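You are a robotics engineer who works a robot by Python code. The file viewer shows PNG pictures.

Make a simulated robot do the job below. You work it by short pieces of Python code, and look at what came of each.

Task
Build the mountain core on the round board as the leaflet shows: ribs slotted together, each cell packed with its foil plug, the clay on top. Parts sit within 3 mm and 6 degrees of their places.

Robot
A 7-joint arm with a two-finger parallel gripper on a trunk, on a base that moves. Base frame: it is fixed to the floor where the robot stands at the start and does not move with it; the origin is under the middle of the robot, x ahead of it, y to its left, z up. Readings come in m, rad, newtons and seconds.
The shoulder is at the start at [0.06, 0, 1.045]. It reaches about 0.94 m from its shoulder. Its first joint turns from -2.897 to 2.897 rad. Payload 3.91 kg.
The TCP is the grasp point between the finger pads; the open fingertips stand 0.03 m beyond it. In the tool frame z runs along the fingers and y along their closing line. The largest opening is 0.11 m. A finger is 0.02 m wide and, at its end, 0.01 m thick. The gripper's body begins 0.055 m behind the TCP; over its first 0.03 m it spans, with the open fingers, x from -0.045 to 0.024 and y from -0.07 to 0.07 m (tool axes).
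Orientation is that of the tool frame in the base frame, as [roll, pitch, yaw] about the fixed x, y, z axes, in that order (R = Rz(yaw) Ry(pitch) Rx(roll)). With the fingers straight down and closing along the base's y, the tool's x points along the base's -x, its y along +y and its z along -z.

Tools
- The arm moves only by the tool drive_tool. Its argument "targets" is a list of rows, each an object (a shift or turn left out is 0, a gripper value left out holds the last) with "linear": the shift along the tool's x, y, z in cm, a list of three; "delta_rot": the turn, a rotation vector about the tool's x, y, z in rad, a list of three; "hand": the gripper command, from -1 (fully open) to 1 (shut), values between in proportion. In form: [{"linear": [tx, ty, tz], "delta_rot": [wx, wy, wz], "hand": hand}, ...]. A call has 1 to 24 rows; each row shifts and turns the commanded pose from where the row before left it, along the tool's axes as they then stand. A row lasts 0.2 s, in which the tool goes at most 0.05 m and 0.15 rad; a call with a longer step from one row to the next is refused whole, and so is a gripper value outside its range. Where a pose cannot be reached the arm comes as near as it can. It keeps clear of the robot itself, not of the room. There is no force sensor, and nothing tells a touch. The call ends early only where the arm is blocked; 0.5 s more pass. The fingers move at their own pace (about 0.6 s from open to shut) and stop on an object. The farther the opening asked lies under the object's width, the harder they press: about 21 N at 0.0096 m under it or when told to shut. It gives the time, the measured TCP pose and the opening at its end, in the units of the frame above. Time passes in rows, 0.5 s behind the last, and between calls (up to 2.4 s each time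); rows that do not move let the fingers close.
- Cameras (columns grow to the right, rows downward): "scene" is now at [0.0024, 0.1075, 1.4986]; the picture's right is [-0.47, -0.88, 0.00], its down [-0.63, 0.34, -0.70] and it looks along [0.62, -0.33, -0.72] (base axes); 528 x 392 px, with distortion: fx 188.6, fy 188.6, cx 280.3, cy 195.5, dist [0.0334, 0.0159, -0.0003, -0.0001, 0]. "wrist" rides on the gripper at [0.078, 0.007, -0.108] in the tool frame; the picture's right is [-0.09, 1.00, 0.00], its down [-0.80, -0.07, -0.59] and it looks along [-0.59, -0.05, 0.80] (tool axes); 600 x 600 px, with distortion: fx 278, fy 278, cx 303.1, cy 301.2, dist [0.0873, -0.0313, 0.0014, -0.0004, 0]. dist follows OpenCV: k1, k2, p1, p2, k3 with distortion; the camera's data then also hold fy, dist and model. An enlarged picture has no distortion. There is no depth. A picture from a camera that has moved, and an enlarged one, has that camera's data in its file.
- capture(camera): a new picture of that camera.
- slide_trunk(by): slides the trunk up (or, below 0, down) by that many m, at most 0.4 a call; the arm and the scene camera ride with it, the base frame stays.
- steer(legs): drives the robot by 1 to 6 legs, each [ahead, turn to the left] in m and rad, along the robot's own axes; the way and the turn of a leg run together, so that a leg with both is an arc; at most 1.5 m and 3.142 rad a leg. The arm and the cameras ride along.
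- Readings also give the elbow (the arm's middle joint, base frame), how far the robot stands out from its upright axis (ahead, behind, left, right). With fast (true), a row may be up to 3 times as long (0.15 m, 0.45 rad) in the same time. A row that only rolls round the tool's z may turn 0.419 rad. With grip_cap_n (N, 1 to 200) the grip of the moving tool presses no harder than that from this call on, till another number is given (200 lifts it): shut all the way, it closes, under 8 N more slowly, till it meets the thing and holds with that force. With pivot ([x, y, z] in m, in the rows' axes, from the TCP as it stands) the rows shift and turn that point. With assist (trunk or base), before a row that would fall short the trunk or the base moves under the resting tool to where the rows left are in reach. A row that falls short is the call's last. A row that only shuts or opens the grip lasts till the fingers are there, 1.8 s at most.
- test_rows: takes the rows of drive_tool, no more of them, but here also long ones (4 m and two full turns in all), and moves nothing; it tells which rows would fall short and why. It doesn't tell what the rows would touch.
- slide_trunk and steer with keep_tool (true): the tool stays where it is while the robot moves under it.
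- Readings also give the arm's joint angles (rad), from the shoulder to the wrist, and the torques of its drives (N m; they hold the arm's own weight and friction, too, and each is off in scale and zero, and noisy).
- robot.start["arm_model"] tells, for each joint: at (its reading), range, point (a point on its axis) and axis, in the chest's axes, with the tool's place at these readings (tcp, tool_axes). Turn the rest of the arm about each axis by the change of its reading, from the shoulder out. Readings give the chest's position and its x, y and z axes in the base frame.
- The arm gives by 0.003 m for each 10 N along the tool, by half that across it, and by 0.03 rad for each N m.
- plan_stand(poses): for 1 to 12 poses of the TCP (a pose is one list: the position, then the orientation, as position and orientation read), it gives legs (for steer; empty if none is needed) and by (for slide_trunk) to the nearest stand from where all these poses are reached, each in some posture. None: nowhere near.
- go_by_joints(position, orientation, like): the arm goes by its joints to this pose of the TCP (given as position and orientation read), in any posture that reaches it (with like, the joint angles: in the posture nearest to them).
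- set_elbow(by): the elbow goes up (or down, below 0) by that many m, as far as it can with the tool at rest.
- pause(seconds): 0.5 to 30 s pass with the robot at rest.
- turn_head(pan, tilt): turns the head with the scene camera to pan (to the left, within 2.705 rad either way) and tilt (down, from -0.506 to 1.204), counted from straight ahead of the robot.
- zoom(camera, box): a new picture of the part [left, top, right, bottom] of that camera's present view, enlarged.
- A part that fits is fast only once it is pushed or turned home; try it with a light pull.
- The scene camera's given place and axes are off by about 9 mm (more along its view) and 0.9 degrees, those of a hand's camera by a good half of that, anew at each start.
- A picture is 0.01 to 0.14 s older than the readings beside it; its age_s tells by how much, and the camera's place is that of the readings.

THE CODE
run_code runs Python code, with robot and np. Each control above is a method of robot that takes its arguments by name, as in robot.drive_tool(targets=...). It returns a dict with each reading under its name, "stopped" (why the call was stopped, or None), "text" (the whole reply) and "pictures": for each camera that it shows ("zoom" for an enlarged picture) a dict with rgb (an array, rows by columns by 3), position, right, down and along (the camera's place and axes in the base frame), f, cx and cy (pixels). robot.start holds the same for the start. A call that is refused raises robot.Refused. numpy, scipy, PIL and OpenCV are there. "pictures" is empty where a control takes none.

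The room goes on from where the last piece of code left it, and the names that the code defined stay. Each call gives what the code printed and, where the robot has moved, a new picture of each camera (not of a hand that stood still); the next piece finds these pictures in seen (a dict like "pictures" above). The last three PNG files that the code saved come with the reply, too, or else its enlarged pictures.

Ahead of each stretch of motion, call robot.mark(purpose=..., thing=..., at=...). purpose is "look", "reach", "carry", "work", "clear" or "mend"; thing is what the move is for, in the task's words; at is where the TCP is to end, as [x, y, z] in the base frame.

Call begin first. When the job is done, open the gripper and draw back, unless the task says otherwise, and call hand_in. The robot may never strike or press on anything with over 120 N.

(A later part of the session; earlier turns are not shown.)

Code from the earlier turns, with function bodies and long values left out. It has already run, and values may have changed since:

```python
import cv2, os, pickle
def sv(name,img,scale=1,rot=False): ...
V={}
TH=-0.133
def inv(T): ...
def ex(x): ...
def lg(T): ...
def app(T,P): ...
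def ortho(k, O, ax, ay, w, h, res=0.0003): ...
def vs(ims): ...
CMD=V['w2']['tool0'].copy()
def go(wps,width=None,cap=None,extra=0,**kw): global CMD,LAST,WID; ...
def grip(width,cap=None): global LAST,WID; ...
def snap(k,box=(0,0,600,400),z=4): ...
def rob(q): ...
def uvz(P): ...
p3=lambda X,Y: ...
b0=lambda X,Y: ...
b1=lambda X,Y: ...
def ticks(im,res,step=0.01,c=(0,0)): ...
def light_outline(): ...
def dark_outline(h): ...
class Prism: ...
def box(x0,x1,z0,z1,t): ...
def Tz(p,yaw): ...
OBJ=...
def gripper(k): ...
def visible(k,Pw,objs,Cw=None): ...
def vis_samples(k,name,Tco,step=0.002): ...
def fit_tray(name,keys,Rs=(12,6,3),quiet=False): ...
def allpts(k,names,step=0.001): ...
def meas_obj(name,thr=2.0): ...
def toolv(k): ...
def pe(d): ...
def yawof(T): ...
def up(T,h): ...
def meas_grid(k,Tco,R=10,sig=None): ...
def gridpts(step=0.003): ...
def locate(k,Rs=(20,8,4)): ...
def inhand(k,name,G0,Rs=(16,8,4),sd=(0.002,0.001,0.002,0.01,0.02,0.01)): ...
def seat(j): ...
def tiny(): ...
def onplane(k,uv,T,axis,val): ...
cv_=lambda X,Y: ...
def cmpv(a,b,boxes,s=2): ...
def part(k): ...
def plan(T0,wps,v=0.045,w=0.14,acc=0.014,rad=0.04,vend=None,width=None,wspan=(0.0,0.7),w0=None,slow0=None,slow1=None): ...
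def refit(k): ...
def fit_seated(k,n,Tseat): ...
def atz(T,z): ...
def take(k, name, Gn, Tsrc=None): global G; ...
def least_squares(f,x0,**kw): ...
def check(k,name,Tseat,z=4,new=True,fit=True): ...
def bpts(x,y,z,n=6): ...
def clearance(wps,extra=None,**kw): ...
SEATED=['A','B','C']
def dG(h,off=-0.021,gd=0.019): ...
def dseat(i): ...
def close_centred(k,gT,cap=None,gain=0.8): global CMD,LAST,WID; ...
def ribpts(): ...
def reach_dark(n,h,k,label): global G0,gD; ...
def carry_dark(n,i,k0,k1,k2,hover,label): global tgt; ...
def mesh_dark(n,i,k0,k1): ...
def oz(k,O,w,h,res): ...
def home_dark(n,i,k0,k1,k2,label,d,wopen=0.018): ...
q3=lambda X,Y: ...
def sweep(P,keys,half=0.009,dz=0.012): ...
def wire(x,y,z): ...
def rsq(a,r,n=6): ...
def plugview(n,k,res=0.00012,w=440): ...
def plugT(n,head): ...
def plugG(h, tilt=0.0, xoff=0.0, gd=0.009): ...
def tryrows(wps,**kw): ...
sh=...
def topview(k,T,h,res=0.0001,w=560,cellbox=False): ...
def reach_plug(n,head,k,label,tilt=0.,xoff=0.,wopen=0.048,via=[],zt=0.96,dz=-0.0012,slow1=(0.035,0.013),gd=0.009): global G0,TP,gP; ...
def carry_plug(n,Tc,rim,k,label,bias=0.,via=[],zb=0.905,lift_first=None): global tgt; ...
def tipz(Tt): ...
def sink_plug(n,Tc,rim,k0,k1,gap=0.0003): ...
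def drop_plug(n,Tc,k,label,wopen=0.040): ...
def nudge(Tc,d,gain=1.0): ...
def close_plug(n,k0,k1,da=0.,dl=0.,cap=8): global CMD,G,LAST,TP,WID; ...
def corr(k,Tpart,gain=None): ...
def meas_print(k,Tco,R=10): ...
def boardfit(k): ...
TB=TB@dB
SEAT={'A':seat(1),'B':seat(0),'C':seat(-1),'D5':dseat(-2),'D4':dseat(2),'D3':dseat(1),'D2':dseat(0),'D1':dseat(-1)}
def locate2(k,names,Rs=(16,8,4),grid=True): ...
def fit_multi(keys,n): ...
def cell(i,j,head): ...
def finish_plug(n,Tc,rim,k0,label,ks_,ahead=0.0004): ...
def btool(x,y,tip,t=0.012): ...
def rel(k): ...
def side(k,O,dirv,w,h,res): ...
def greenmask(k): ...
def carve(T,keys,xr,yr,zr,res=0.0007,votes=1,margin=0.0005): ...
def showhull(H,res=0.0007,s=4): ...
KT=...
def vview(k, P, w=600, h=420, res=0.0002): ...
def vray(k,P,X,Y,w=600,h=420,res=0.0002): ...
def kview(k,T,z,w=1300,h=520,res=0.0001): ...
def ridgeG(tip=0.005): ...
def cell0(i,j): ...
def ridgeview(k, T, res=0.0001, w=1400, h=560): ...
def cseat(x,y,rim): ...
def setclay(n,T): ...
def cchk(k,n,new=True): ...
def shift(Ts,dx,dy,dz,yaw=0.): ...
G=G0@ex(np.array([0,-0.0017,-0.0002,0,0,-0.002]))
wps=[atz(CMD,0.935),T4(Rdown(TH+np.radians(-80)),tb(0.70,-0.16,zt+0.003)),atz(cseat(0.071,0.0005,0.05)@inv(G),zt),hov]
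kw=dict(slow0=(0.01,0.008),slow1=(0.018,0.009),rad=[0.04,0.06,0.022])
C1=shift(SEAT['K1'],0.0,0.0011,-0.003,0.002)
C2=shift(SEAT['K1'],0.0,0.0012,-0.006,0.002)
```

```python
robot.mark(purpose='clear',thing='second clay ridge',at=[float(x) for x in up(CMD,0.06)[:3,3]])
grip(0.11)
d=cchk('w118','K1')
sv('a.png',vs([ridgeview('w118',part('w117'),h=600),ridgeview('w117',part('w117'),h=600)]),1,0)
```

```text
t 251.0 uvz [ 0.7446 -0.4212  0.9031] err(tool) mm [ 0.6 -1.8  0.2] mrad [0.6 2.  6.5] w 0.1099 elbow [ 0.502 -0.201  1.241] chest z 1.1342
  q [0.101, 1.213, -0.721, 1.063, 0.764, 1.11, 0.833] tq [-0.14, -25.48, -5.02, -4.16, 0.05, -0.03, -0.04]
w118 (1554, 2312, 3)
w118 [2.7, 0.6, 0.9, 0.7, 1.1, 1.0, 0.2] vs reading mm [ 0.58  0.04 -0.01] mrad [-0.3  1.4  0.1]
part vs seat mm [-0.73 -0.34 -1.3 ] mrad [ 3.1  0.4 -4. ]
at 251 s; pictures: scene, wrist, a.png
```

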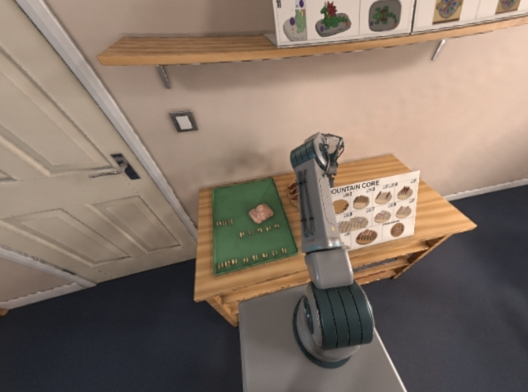

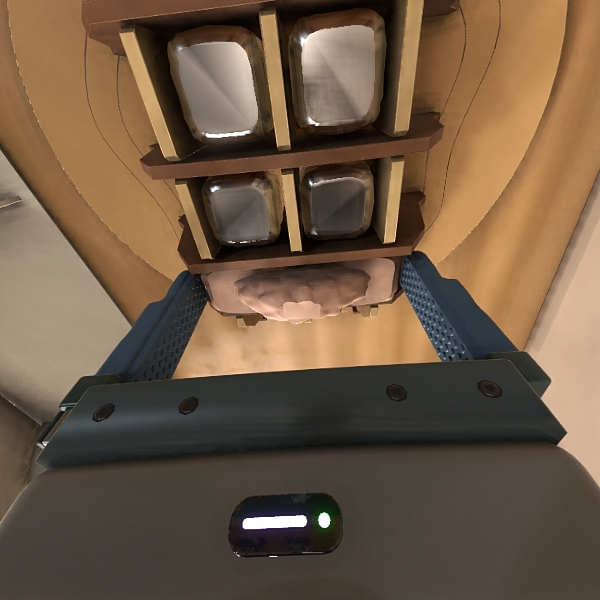

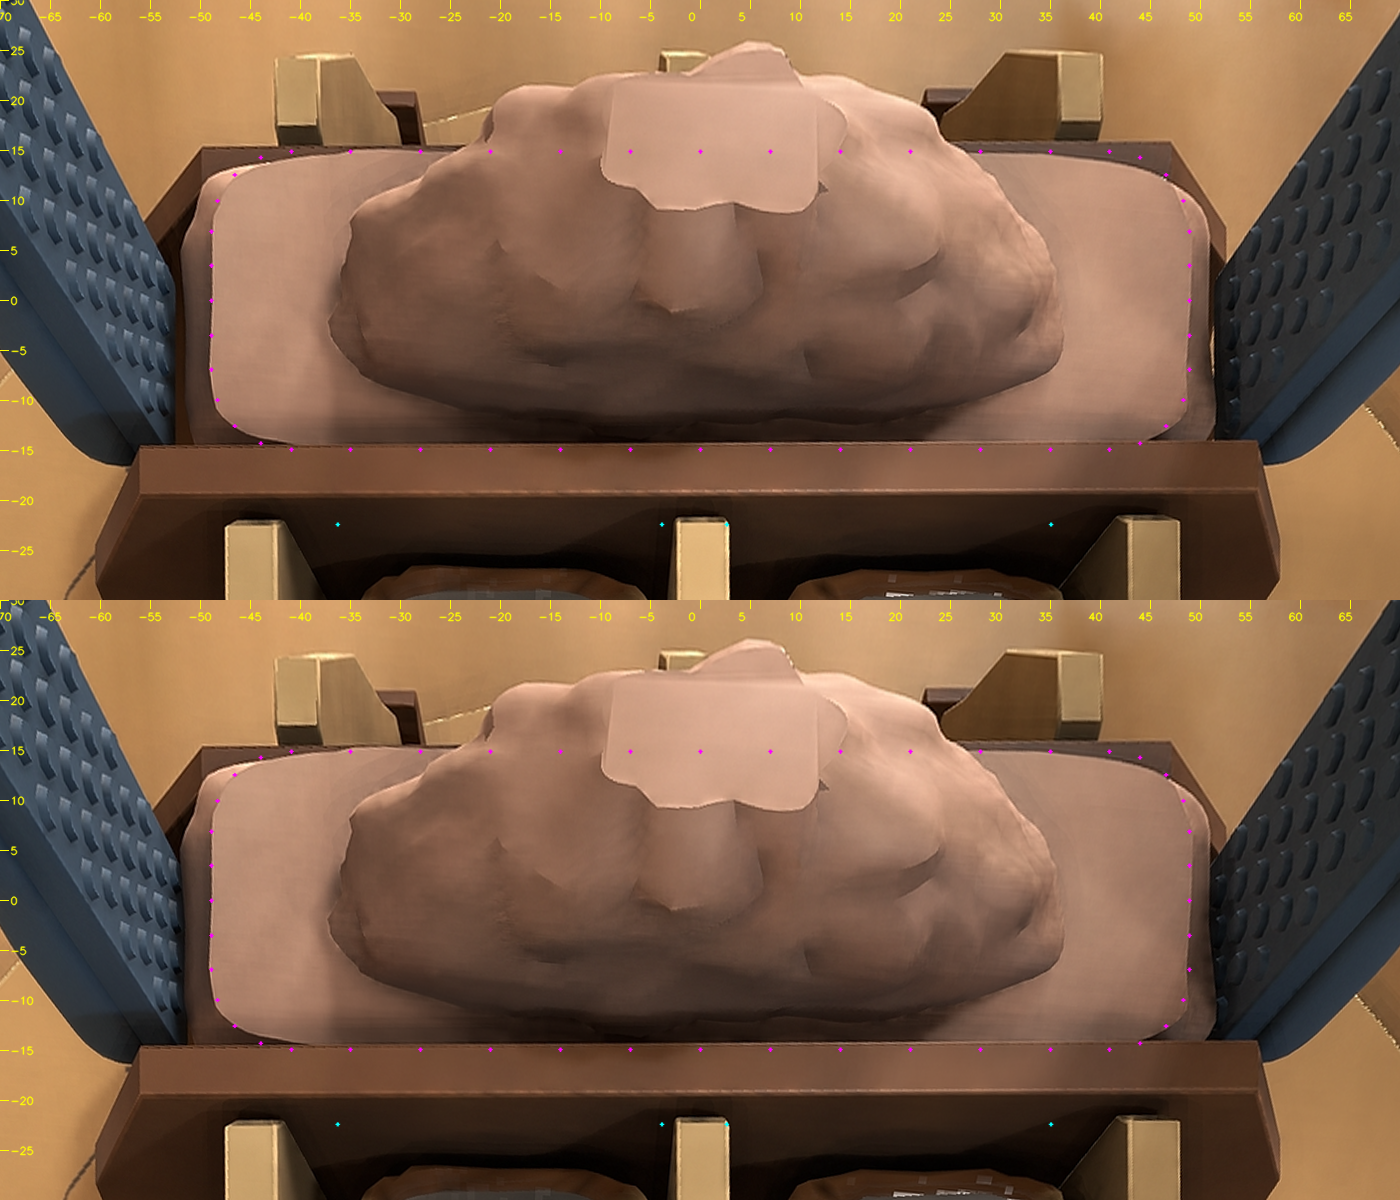

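```python
setclay('K1',SEAT['K1']@ex(np.array([-0.0007,-0.0004,-0.0015,0,0,-0.004])))
SEATED.extend(['K1s','K1c'])
GP=ridgeG(0.007)
gK3=KT['K3']@inv(GP)
print(np.round(uvz(gK3[:3,3]),4), np.degrees(np.arctan2(-gK3[1,0],-gK3[0,0])-TH))
hov=up(gK3,0.016)
rd=hov[:3,3]-sh;rd[2]=0;hov[:3,3]+=0.0006*rd/np.linalg.norm(rd)
wps=[atz(CMD,0.968),atz(hov,0.945),hov]
kw=dict(slow0=(0.012,0.005),slow1=(0.012,0.01),rad=[0.035,0.03])
rows=clearance(wps,**kw)
print(robot.test_rows(targets=rows[:24])['text'][:600])
_,path=plan(CMD,wps,**kw)
for T in path: print(np.round(uvz(T[:3,3]),3),round(np.degrees(np.arctan2(-T[1,0],-T[0,0])-TH),1))
```

```text
[ 0.671  -0.0495  0.8414] 21.000000000000018
rows 24 leaflet clearance 0.098 shelf 0.173
every row is in reach
[ 0.746 -0.422  0.908] -94.4
[ 0.746 -0.422  0.913] -94.4
[ 0.746 -0.422  0.919] -94.4
[ 0.746 -0.422  0.936] -94.4
[ 0.746 -0.418  0.959] -93.1
[ 0.742 -0.398  0.966] -87.0
[ 0.736 -0.373  0.965] -79.2
[ 0.731 -0.347  0.963] -71.3
[ 0.726 -0.322  0.962] -63.5
[ 0.721 -0.297  0.96 ] -55.7
[ 0.716 -0.272  0.959] -47.8
[ 0.711 -0.246  0.957] -40.0
[ 0.706 -0.221  0.956] -32.1
[ 0.701 -0.196  0.954] -24.3
[ 0.696 -0.17   0.952] -16.4
[ 0.691 -0.145  0.951] -8.6
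[ 0.686 -0.12   0.949] -0.7
[ 0.681 -0.094  0.948] 7.1
[ 0.676 -0.069  0.946] 15.0
[ 0.672 -0.051  0.932] 20.4
[ 0.672 -0.049  0.899] 21.0
[ 0.672 -0.049  0.876] 21.0
[ 0.672 -0.049  0.864] 21.0
[ 0.672 -0.049  0.857] 21.0
at 251 s; pictures: scene, wrist
```

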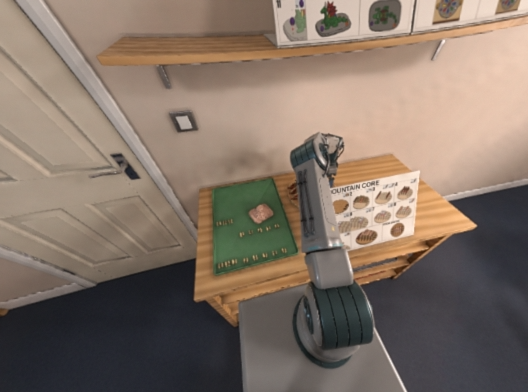

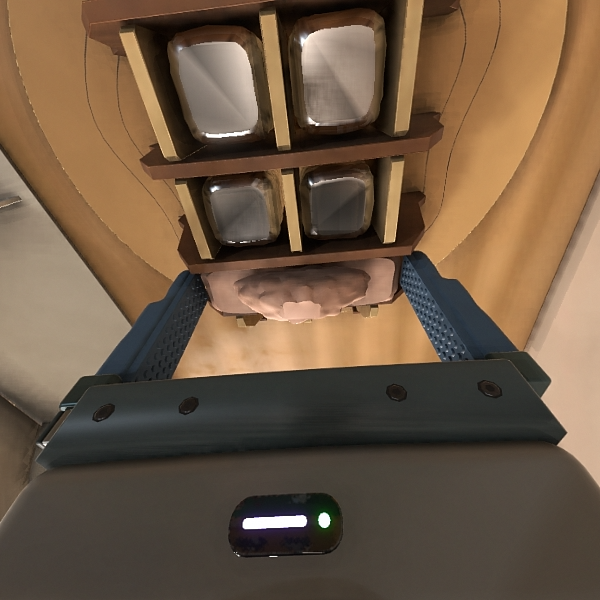

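```python
wps[-1]=up(hov,0.003)
robot.mark(purpose='reach',thing='clay peak',at=[float(x) for x in gK3[:3,3]])
go(wps,**kw)
snap('w119')
print('tool vs gK',pe(lg(inv(gK3)@toolv('w119'))), 'cmd vs gK',pe(lg(inv(gK3)@CMD)))
def peakview(k,T,z=0.014,res=0.0001,w=1500,h=1200):
    im=ticks(ortho(k,app(T,[0,0,z]),-T[:3,0],-T[:3,1],w,h,res),res,0.005);return im
sv('a.png',peakview('w119',KT['K3']),1,0)
sv('b.png',cv2.resize(V['w119']['rgb'],None,fx=0.7,fy=0.7,interpolation=cv2.INTER_AREA),1,1)
```

```text
t 256.3 uvz [ 0.6726 -0.0499  0.8608] err(tool) mm [-0.7 -0.8 -0.4] mrad [ 2.6 -1.   3.9] w 0.1099 elbow [ 0.449 -0.027  1.34 ] chest z 1.136
  q [-0.382, 0.913, -0.284, 1.703, 0.412, 0.583, -0.525] tq [-0.5, -21.36, -1.97, -3.69, 0.02, 0.04, 0.02]
w119 (1554, 2312, 3)
tool vs gK mm [ -1.12  -0.29 -19.32] mrad [ 2.3 -1.3  4.1] cmd vs gK mm [ -0.59  -0.13 -19.  ] mrad [ 0.  0. -0.]
at 256 s; pictures: scene, wrist, a.png, b.png
```

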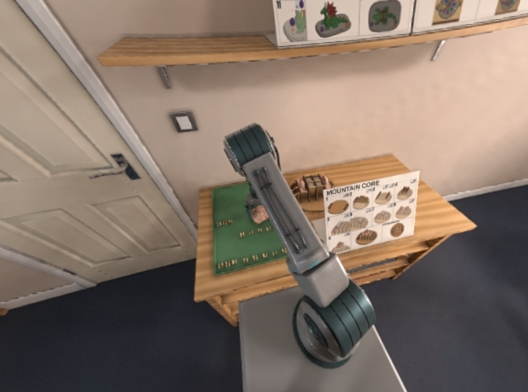

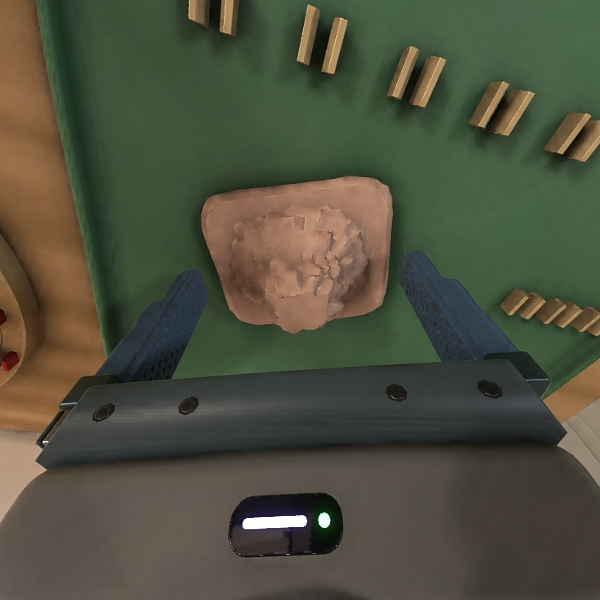

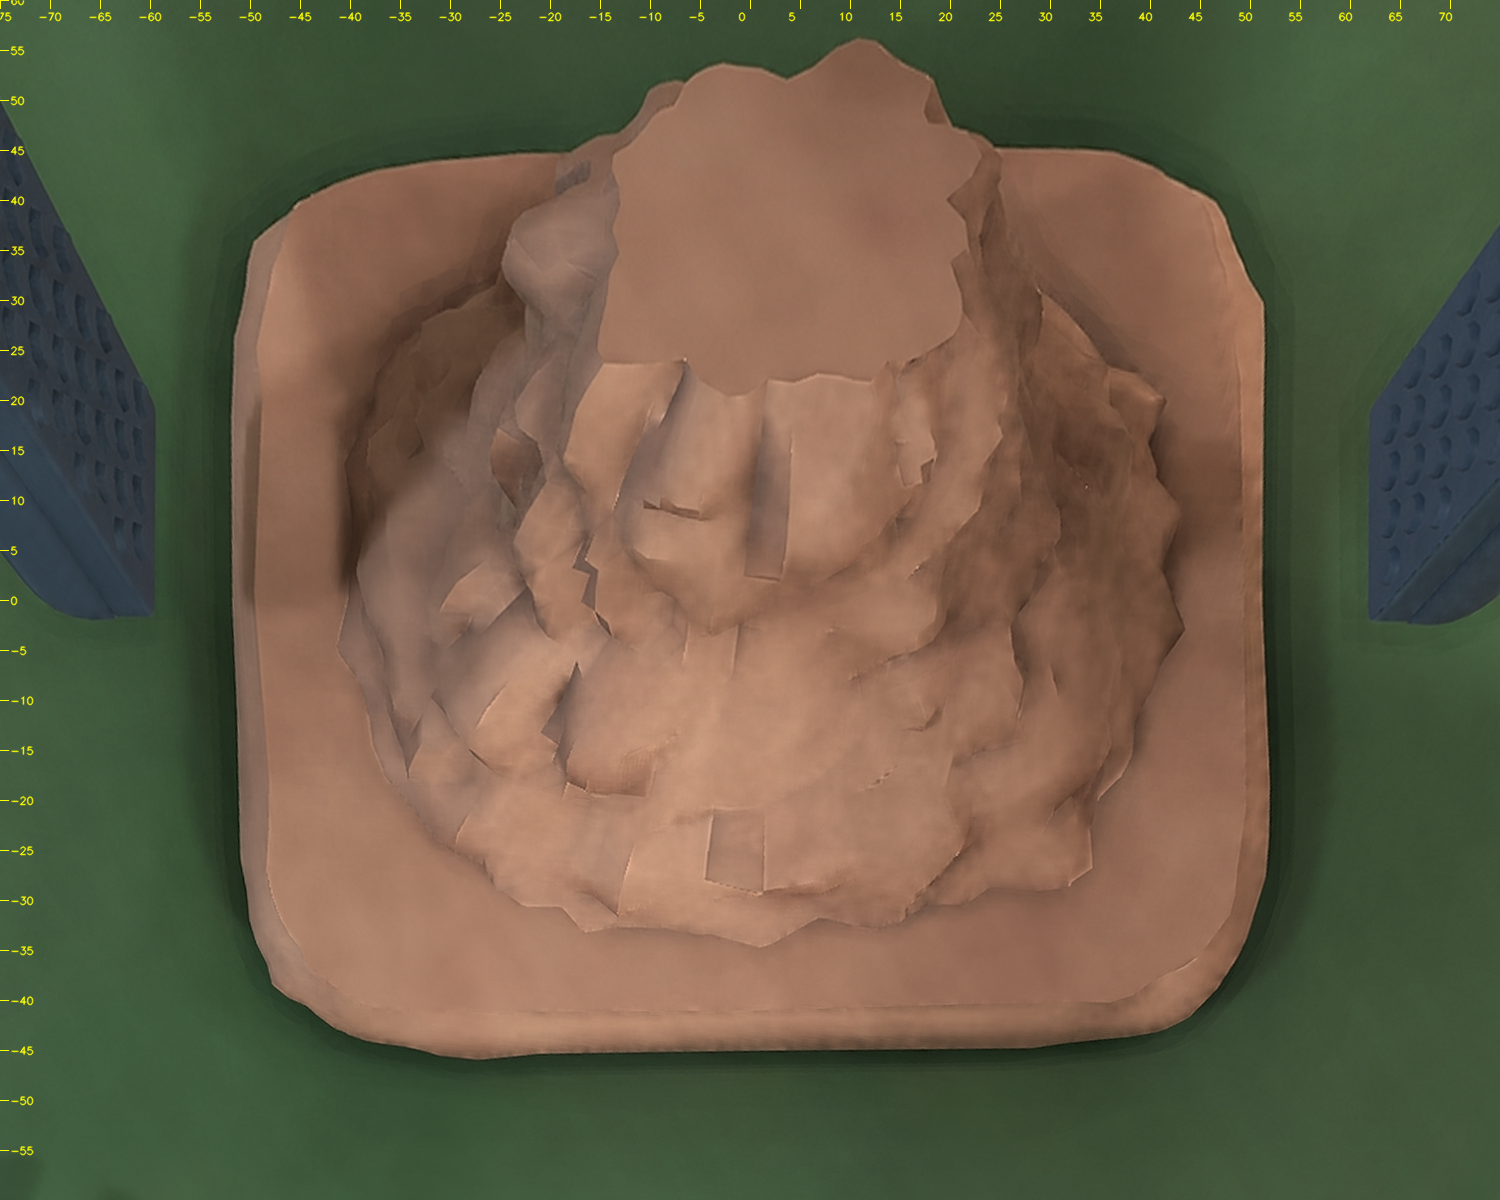

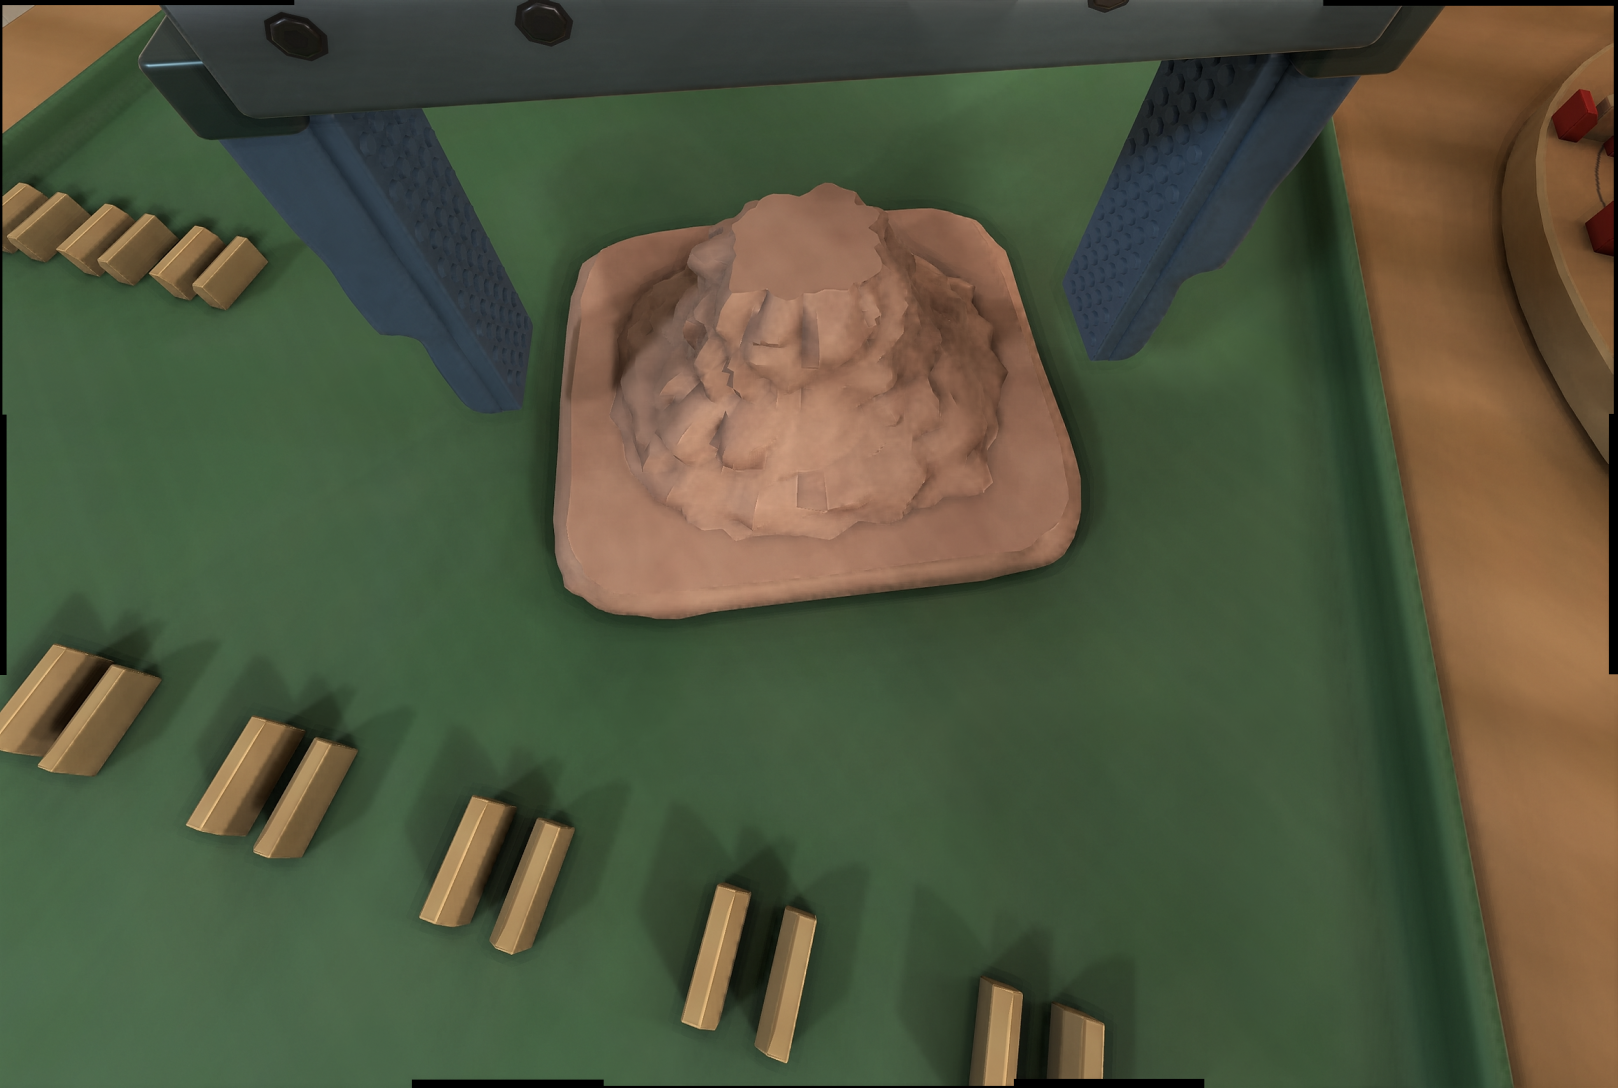

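```python
KT['K3']=KT['K3']@ex(np.array([-0.0001,-0.00215,0,0,0,0.013]))
def rrect(a,b,r,n=7):
    P=[(x,s*b) for x in np.linspace(-a+r,a-r,11) for s in (1,-1)]+[(s*a,y) for y in np.linspace(-b+r,b-r,9) for s in (1,-1)]
    for t in (np.pi/6,np.pi/3):
        P+=[(sx*(a-r+r*np.cos(t)),sy*(b-r+r*np.sin(t))) for sx in (1,-1) for sy in (1,-1)]
    return np.array(P)
PSL=rrect(0.0491,0.04285,0.016)
def peakview(k,T,z=0.014,res=0.0001,w=1500,h=1200):
    im=ticks(ortho(k,app(T,[0,0,z]),-T[:3,0],-T[:3,1],w,h,res),res,0.005)
    for p in PSL: cv2.circle(im,(int((w/2-p[0]/res)*16),int((h/2+p[1]/res)*16)),24,(255,0,255),-1,cv2.LINE_AA,4)
    return im
GP=ridgeG(0.0065);gK3=KT['K3']@inv(GP)
e=lg(inv(gK3)@toolv('w119'));print(pe(e))
sv('b.png',peakview('w119',KT['K3']),0.8,0)
C1=CMD@ex(np.array([-e[0]-0.0004,-e[1],0.007,0,0,-e[5]*0.8]));C2=C1@ex(np.array([0,0,-e[2]-0.007-0.0003,0,0,0]))
go([C1,C2],v=0.005,acc=0.01)
snap('w120')
print('tool vs gK',pe(lg(inv(gK3)@toolv('w120'))), 'cmd vs gK',pe(lg(inv(gK3)@CMD)))
T=toolv('w120')@GP;T[2,3]=KT['K3'][2,3]
sv('a.png',peakview('w120',T),1,0)
```

```text
mm [  1.03  -0.17 -19.82] mrad [ 2.3 -1.2 17.1]
t 257.8 uvz [ 0.6725 -0.048   0.8406] err(tool) mm [0.1 0.8 0.3] mrad [ 1.6 -1.   5.6] w 0.1099 elbow [ 0.456 -0.027  1.326] chest z 1.136
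  q [-0.374, 0.955, -0.267, 1.684, 0.415, 0.559, -0.536] tq [-0.33, -20.98, -1.7, -3.06, 0.08, -0.04, -0.07]
w120 (1554, 2312, 3)
tool vs gK mm [ 0.12  1.13 -0.72] mrad [ 2.  -1.7  4.6] cmd vs gK mm [0.13 0.15 0.02] mrad [ 0.   0.  -0.7]
at 258 s; pictures: scene, wrist, b.png, a.png
```

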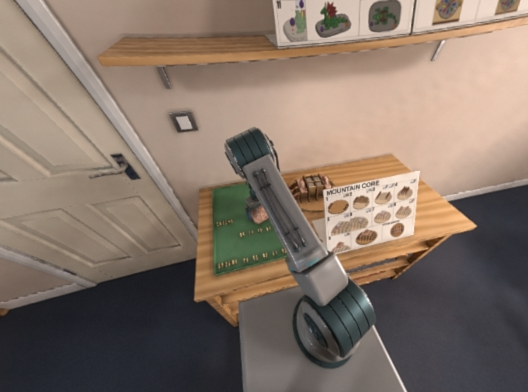

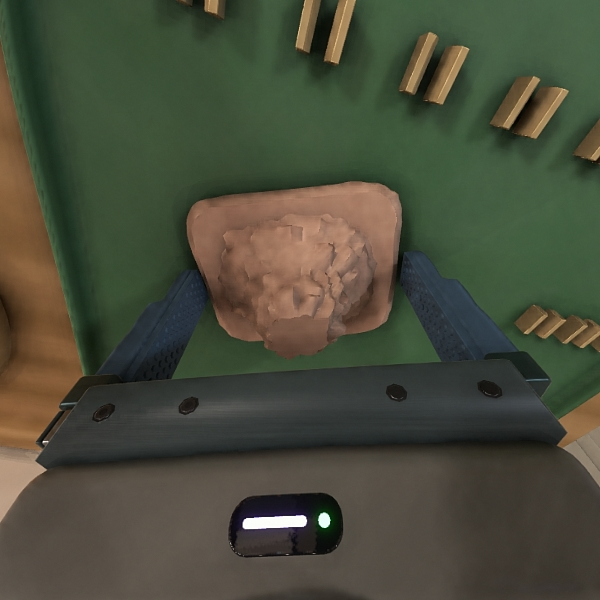

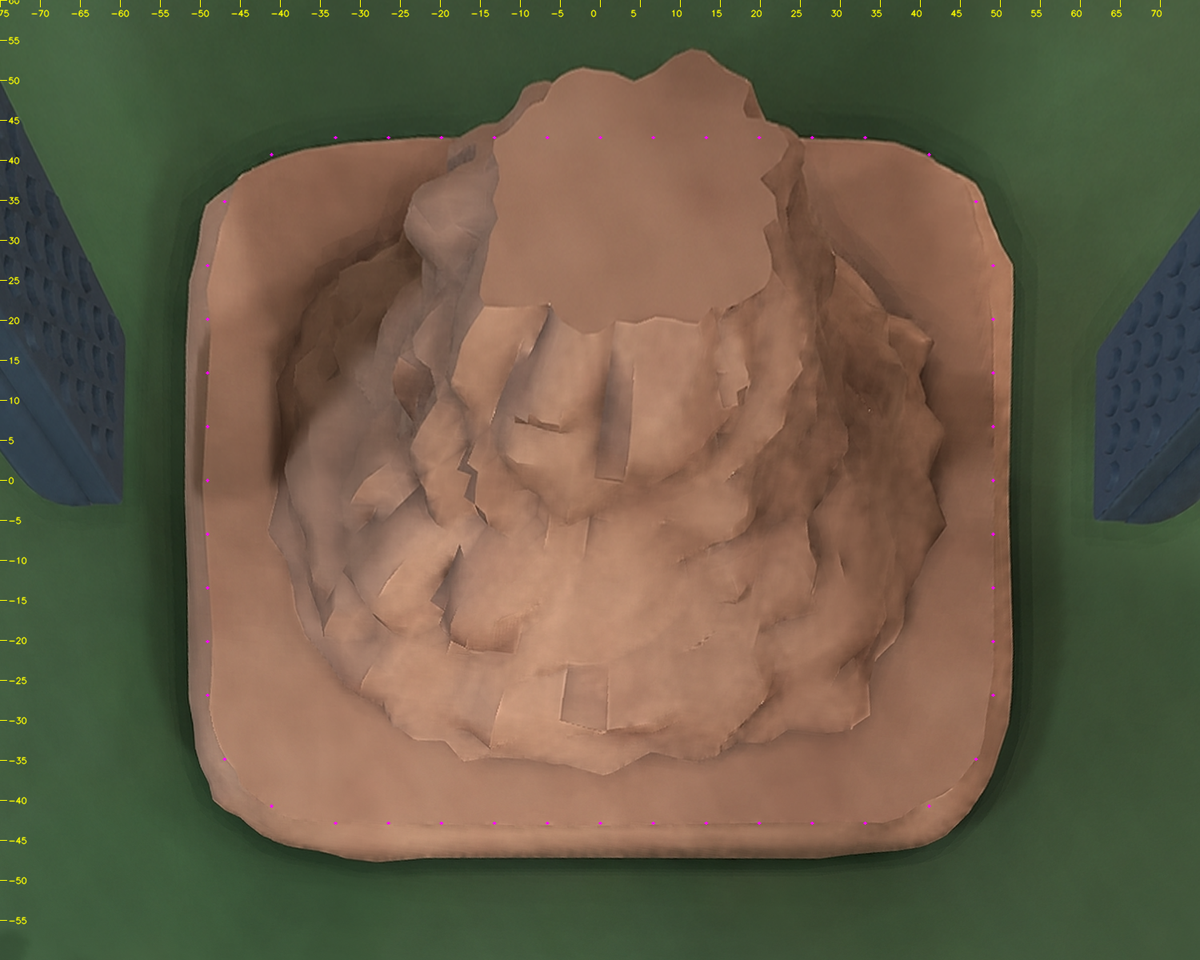

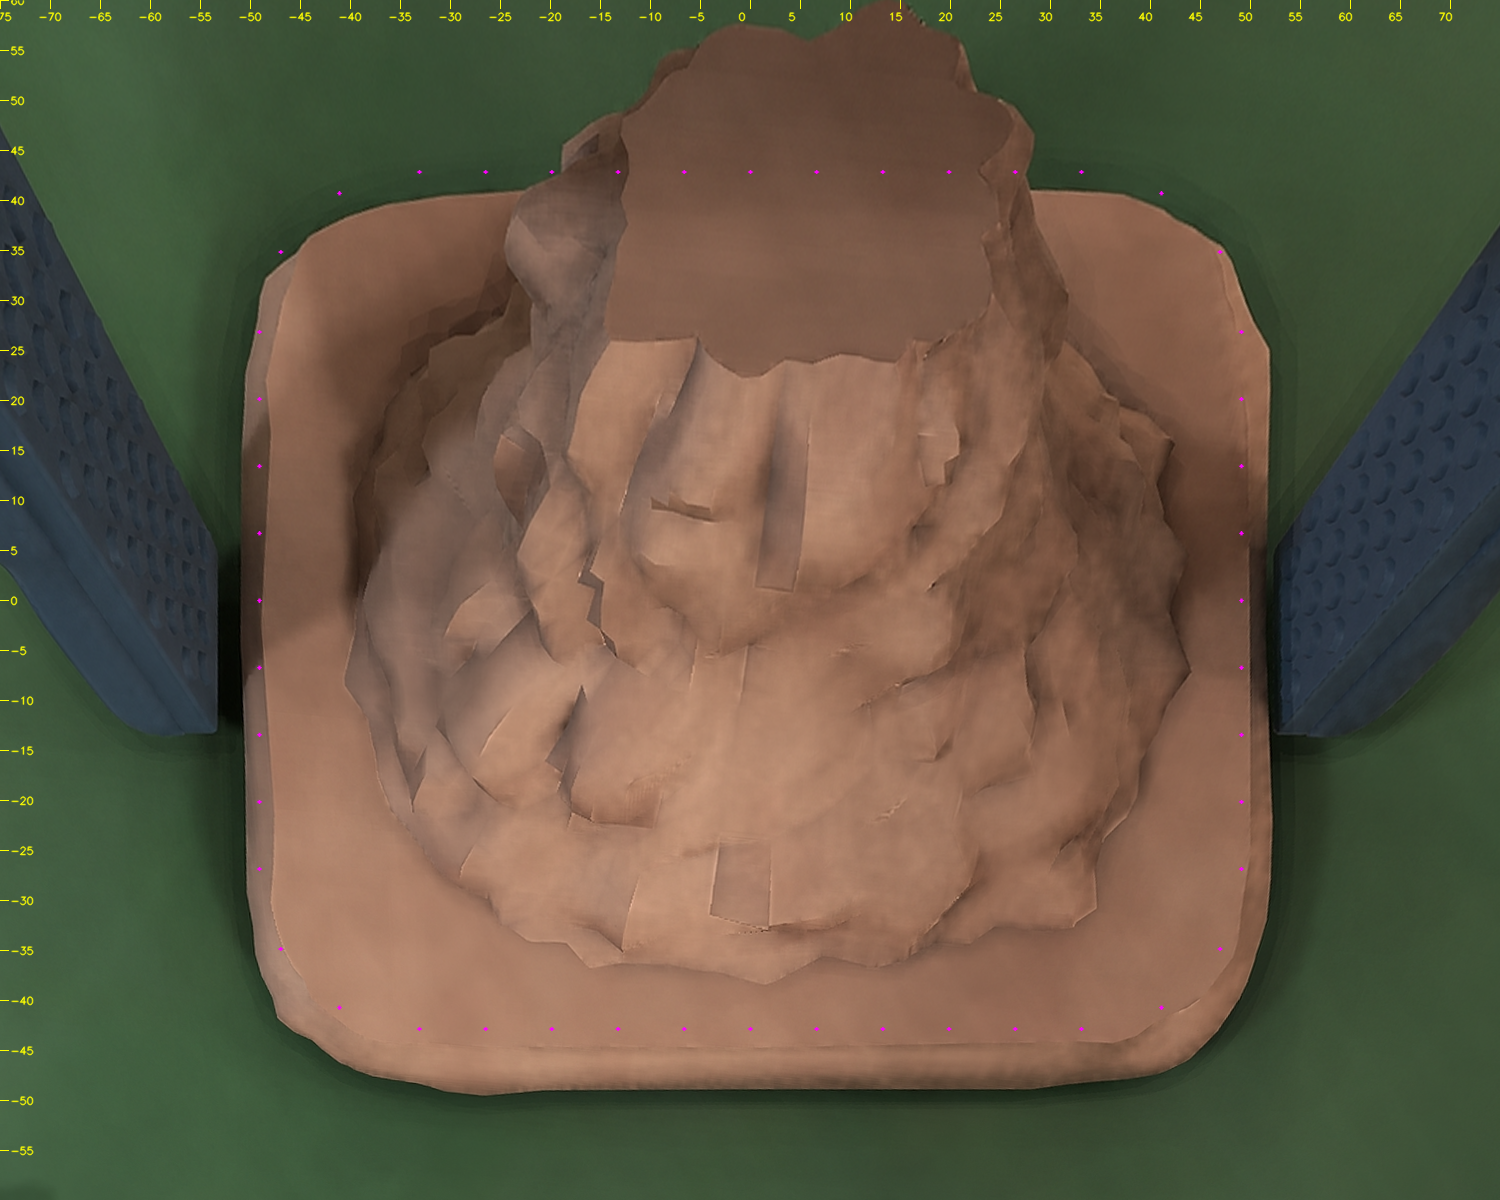

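```python
grip(0.0,16)
snap('w121')
sv('a.png',peakview('w121',toolv('w121')@GP),1,0)
```

```text
t 258.4 uvz [ 0.6724 -0.0481  0.8406] err(tool) mm [0.2 0.8 0.3] mrad [ 1.6 -1.   5.6] w 0.1074 elbow [ 0.456 -0.027  1.326] chest z 1.136
  q [-0.372, 0.955, -0.267, 1.684, 0.415, 0.559, -0.536] tq [-0.61, -20.87, -2.44, -3.8, -0.05, -0.02, 0.02]
w121 (1554, 2312, 3)
at 258 s; pictures: scene, wrist, a.png
```

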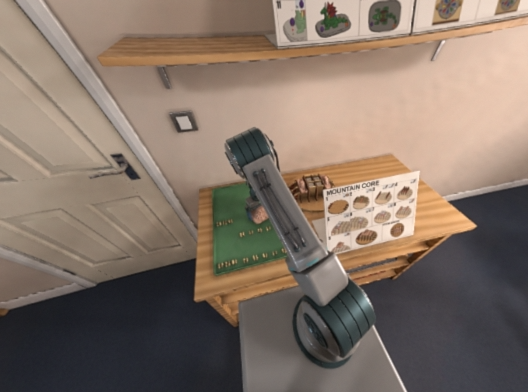

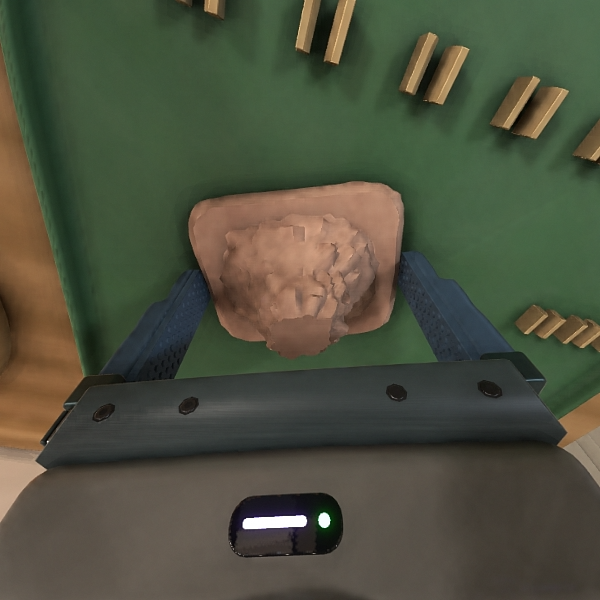

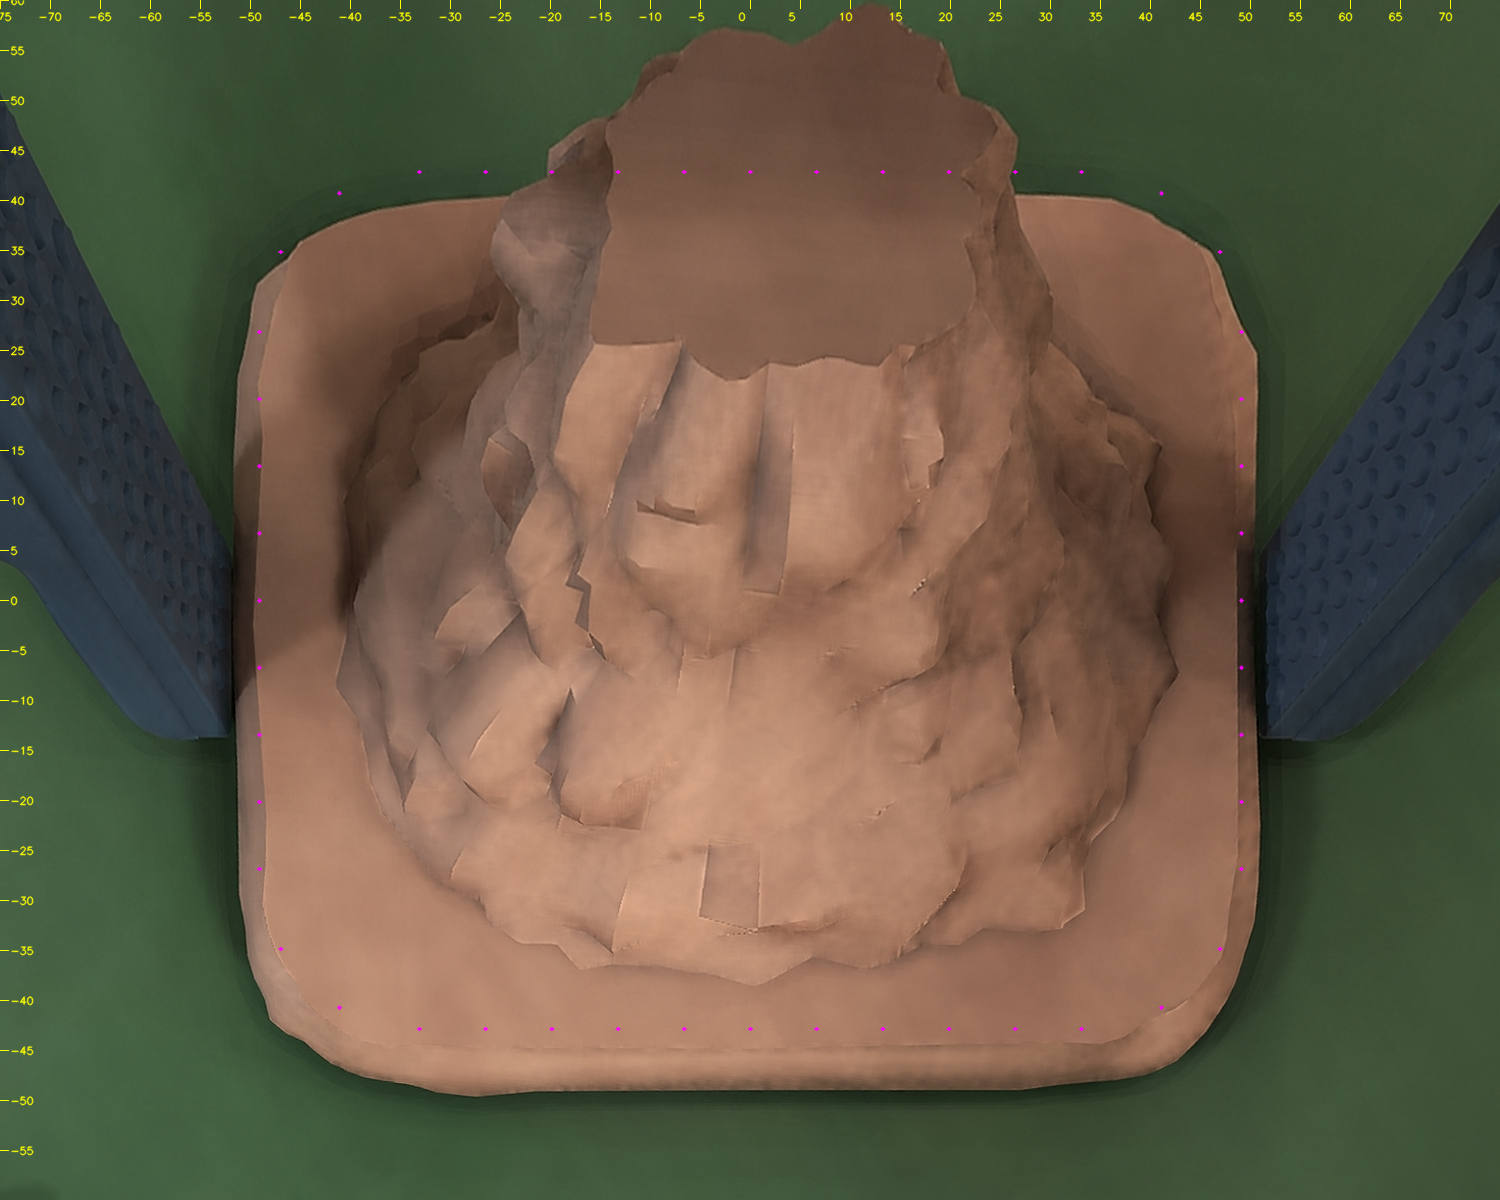

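```python
G=GP@ex(np.array([0.0003,0.00155,-0.0008,0,0,0.002]))
sv('a.png',peakview('w121',toolv('w121')@G),0.8,0)
SEAT['K3']=cseat(0.00035,0.00045,0.076)
OBJ['K3s']=[box(-0.054,0.054,0.003,0.0145,0.092),CMD@G]
OBJ['K3c']=[box(-0.028,0.028,0.014,0.062,0.045),CMD@G]
hov=cseat(0.0008,0.00045,0.076+0.004+0.005)@inv(G)
rd=hov[:3,3]-sh;rd[2]=0;hov[:3,3]+=0.0010*rd/np.linalg.norm(rd)
zt=0.925+0.0373
wps=[atz(CMD,0.935),atz(hov,zt+0.005),hov]
kw=dict(slow0=(0.012,0.007),slow1=(0.014,0.008),rad=[0.04,0.02],acc=0.012)
rows=clearance(wps,**kw)
print(robot.test_rows(targets=rows[:24])['text'][:600])
_,path=plan(CMD,wps,**kw)
for T in path: print(np.round((inv(TB)@T@G)[:3,3]*1000,1),np.round(uvz((T@G)[:3,3]),3),round(np.degrees(np.arctan2(-T[1,0],-T[0,0])-TH),1))
```

```text
rows 24 leaflet clearance 0.105 shelf 0.174
every row is in reach
[-301.7 -104.    -6.3] [ 0.671 -0.049  0.809] 21.8
[-301.7 -104.     0.5] [ 0.671 -0.049  0.816] 21.8
[-301.7 -104.    13.1] [ 0.671 -0.049  0.828] 21.8
[-301.7 -104.    37.2] [ 0.671 -0.049  0.852] 21.8
[-299.1 -103.1   67.2] [ 0.672 -0.052  0.882] 20.8
[-286.1  -98.7   83.9] [ 0.675 -0.065  0.899] 15.8
[-266.1  -91.8   86.3] [ 0.681 -0.086  0.902] 8.0
[-245.9  -84.9   88.5] [ 0.686 -0.106  0.904] 0.2
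[-225.7  -77.9   90.6] [ 0.691 -0.127  0.906] -7.6
[-205.6  -70.9   92.8] [ 0.696 -0.148  0.908] -15.4
[-185.4  -63.9   94.9] [ 0.702 -0.168  0.91 ] -23.2
[-165.1  -56.8   97.1] [ 0.707 -0.189  0.912] -31.0
[-144.9  -49.8   99.3] [ 0.713 -0.21   0.914] -38.8
[-124.7  -42.7  101.4] [ 0.718 -0.23   0.917] -46.6
[-104.4  -35.6  103.6] [ 0.724 -0.251  0.919] -54.4
[-84.1 -28.4 105.8] [ 0.729 -0.272  0.921] -62.2
[-63.8 -21.3 107.9] [ 0.734 -0.293  0.923] -70.0
[-43.4 -14.2 110.1] [ 0.74  -0.314  0.925] -77.8
[-23.2  -7.1 112.2] [ 0.745 -0.334  0.927] -85.5
[ -6.7  -1.3 114. ] [ 0.75  -0.351  0.929] -91.8
[  0.5   1.2 105.9] [ 0.752 -0.359  0.921] -94.5
[ 1.1  1.4 94.5] [ 0.752 -0.359  0.91 ] -94.8
[ 1.1  1.4 86.7] [ 0.752 -0.359  0.902] -94.8
[ 1.1  1.4 81. ] [ 0.752 -0.359  0.896] -94.8
at 258 s; pictures: scene, wrist, a.png
```

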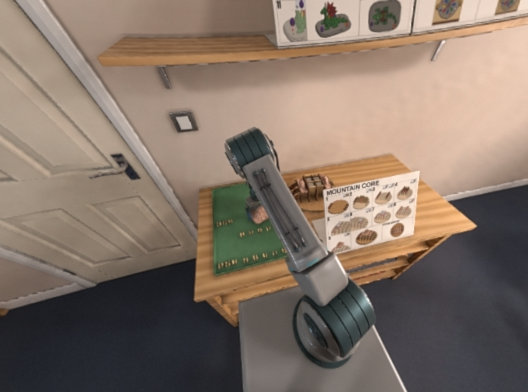

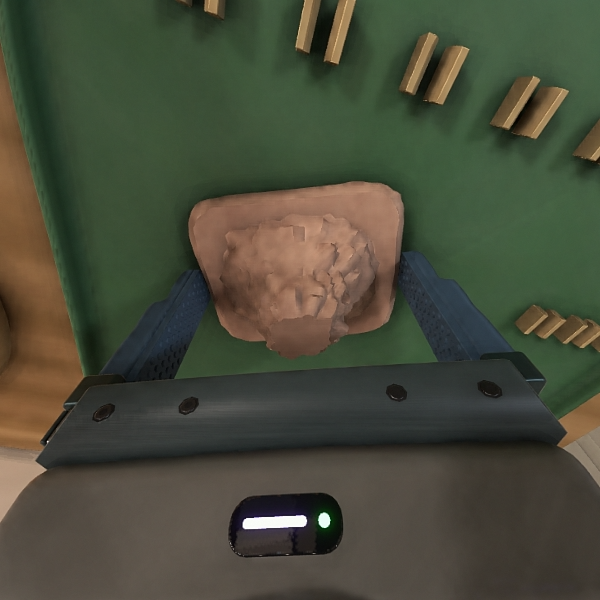

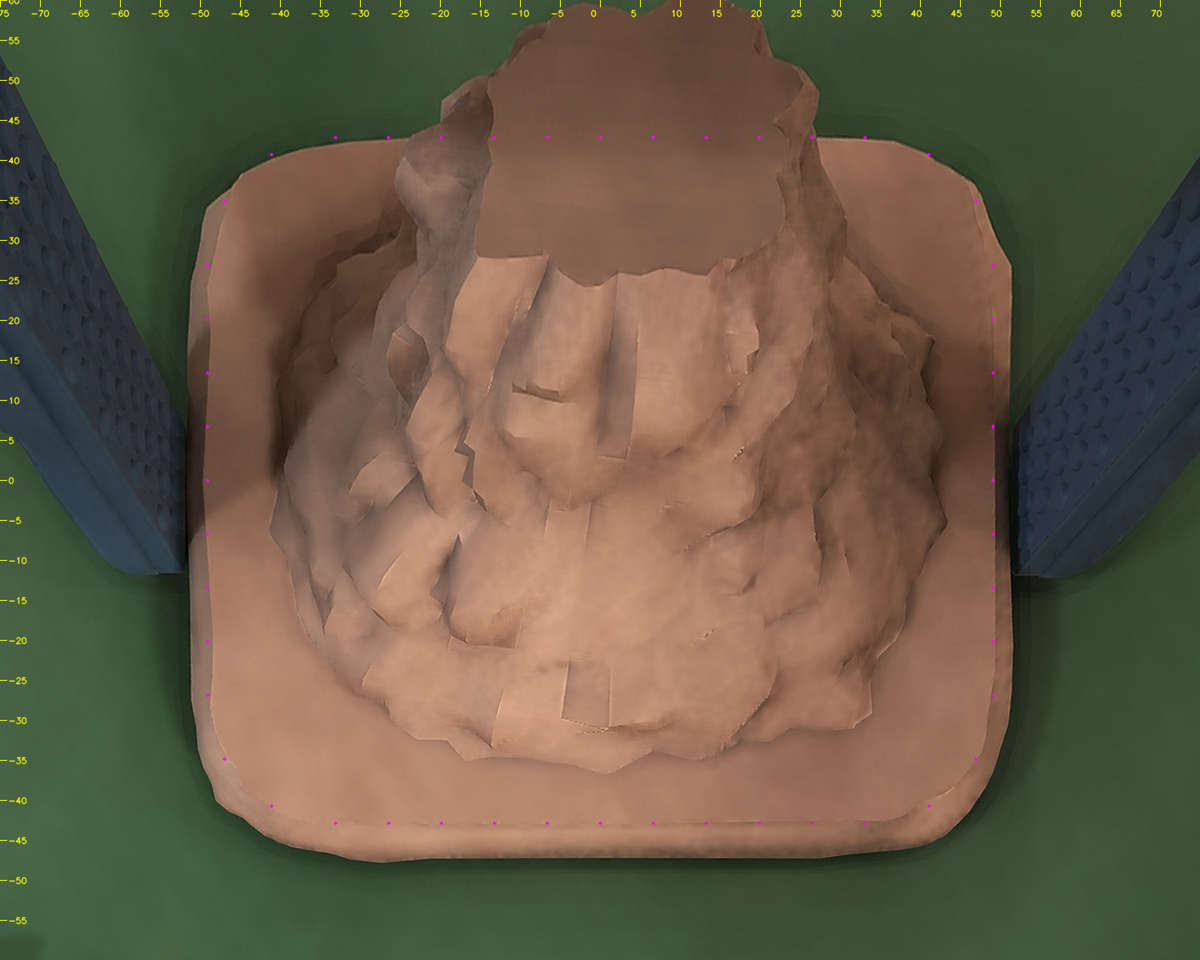

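```python
robot.mark(purpose='carry',thing='clay peak',at=[float(x) for x in (SEAT['K3']@inv(G))[:3,3]])
go([up(CMD,0.02)],v=0.008,acc=0.012)
snap('w122')
sv('a.png',peakview('w122',toolv('w122')@G),0.8,0)
```

```text
t 259.6 uvz [ 0.6724 -0.0473  0.861 ] err(tool) mm [-0.1  1.5 -0.1] mrad [ 1.6 -1.   5.6] w 0.1074 elbow [ 0.45  -0.029  1.337] chest z 1.136
  q [-0.382, 0.915, -0.279, 1.698, 0.401, 0.586, -0.524] tq [-0.1, -21.93, -2.01, -4.41, -0.01, 0.19, -0.07]
w122 (1554, 2312, 3)
at 260 s; pictures: scene, wrist, a.png
```

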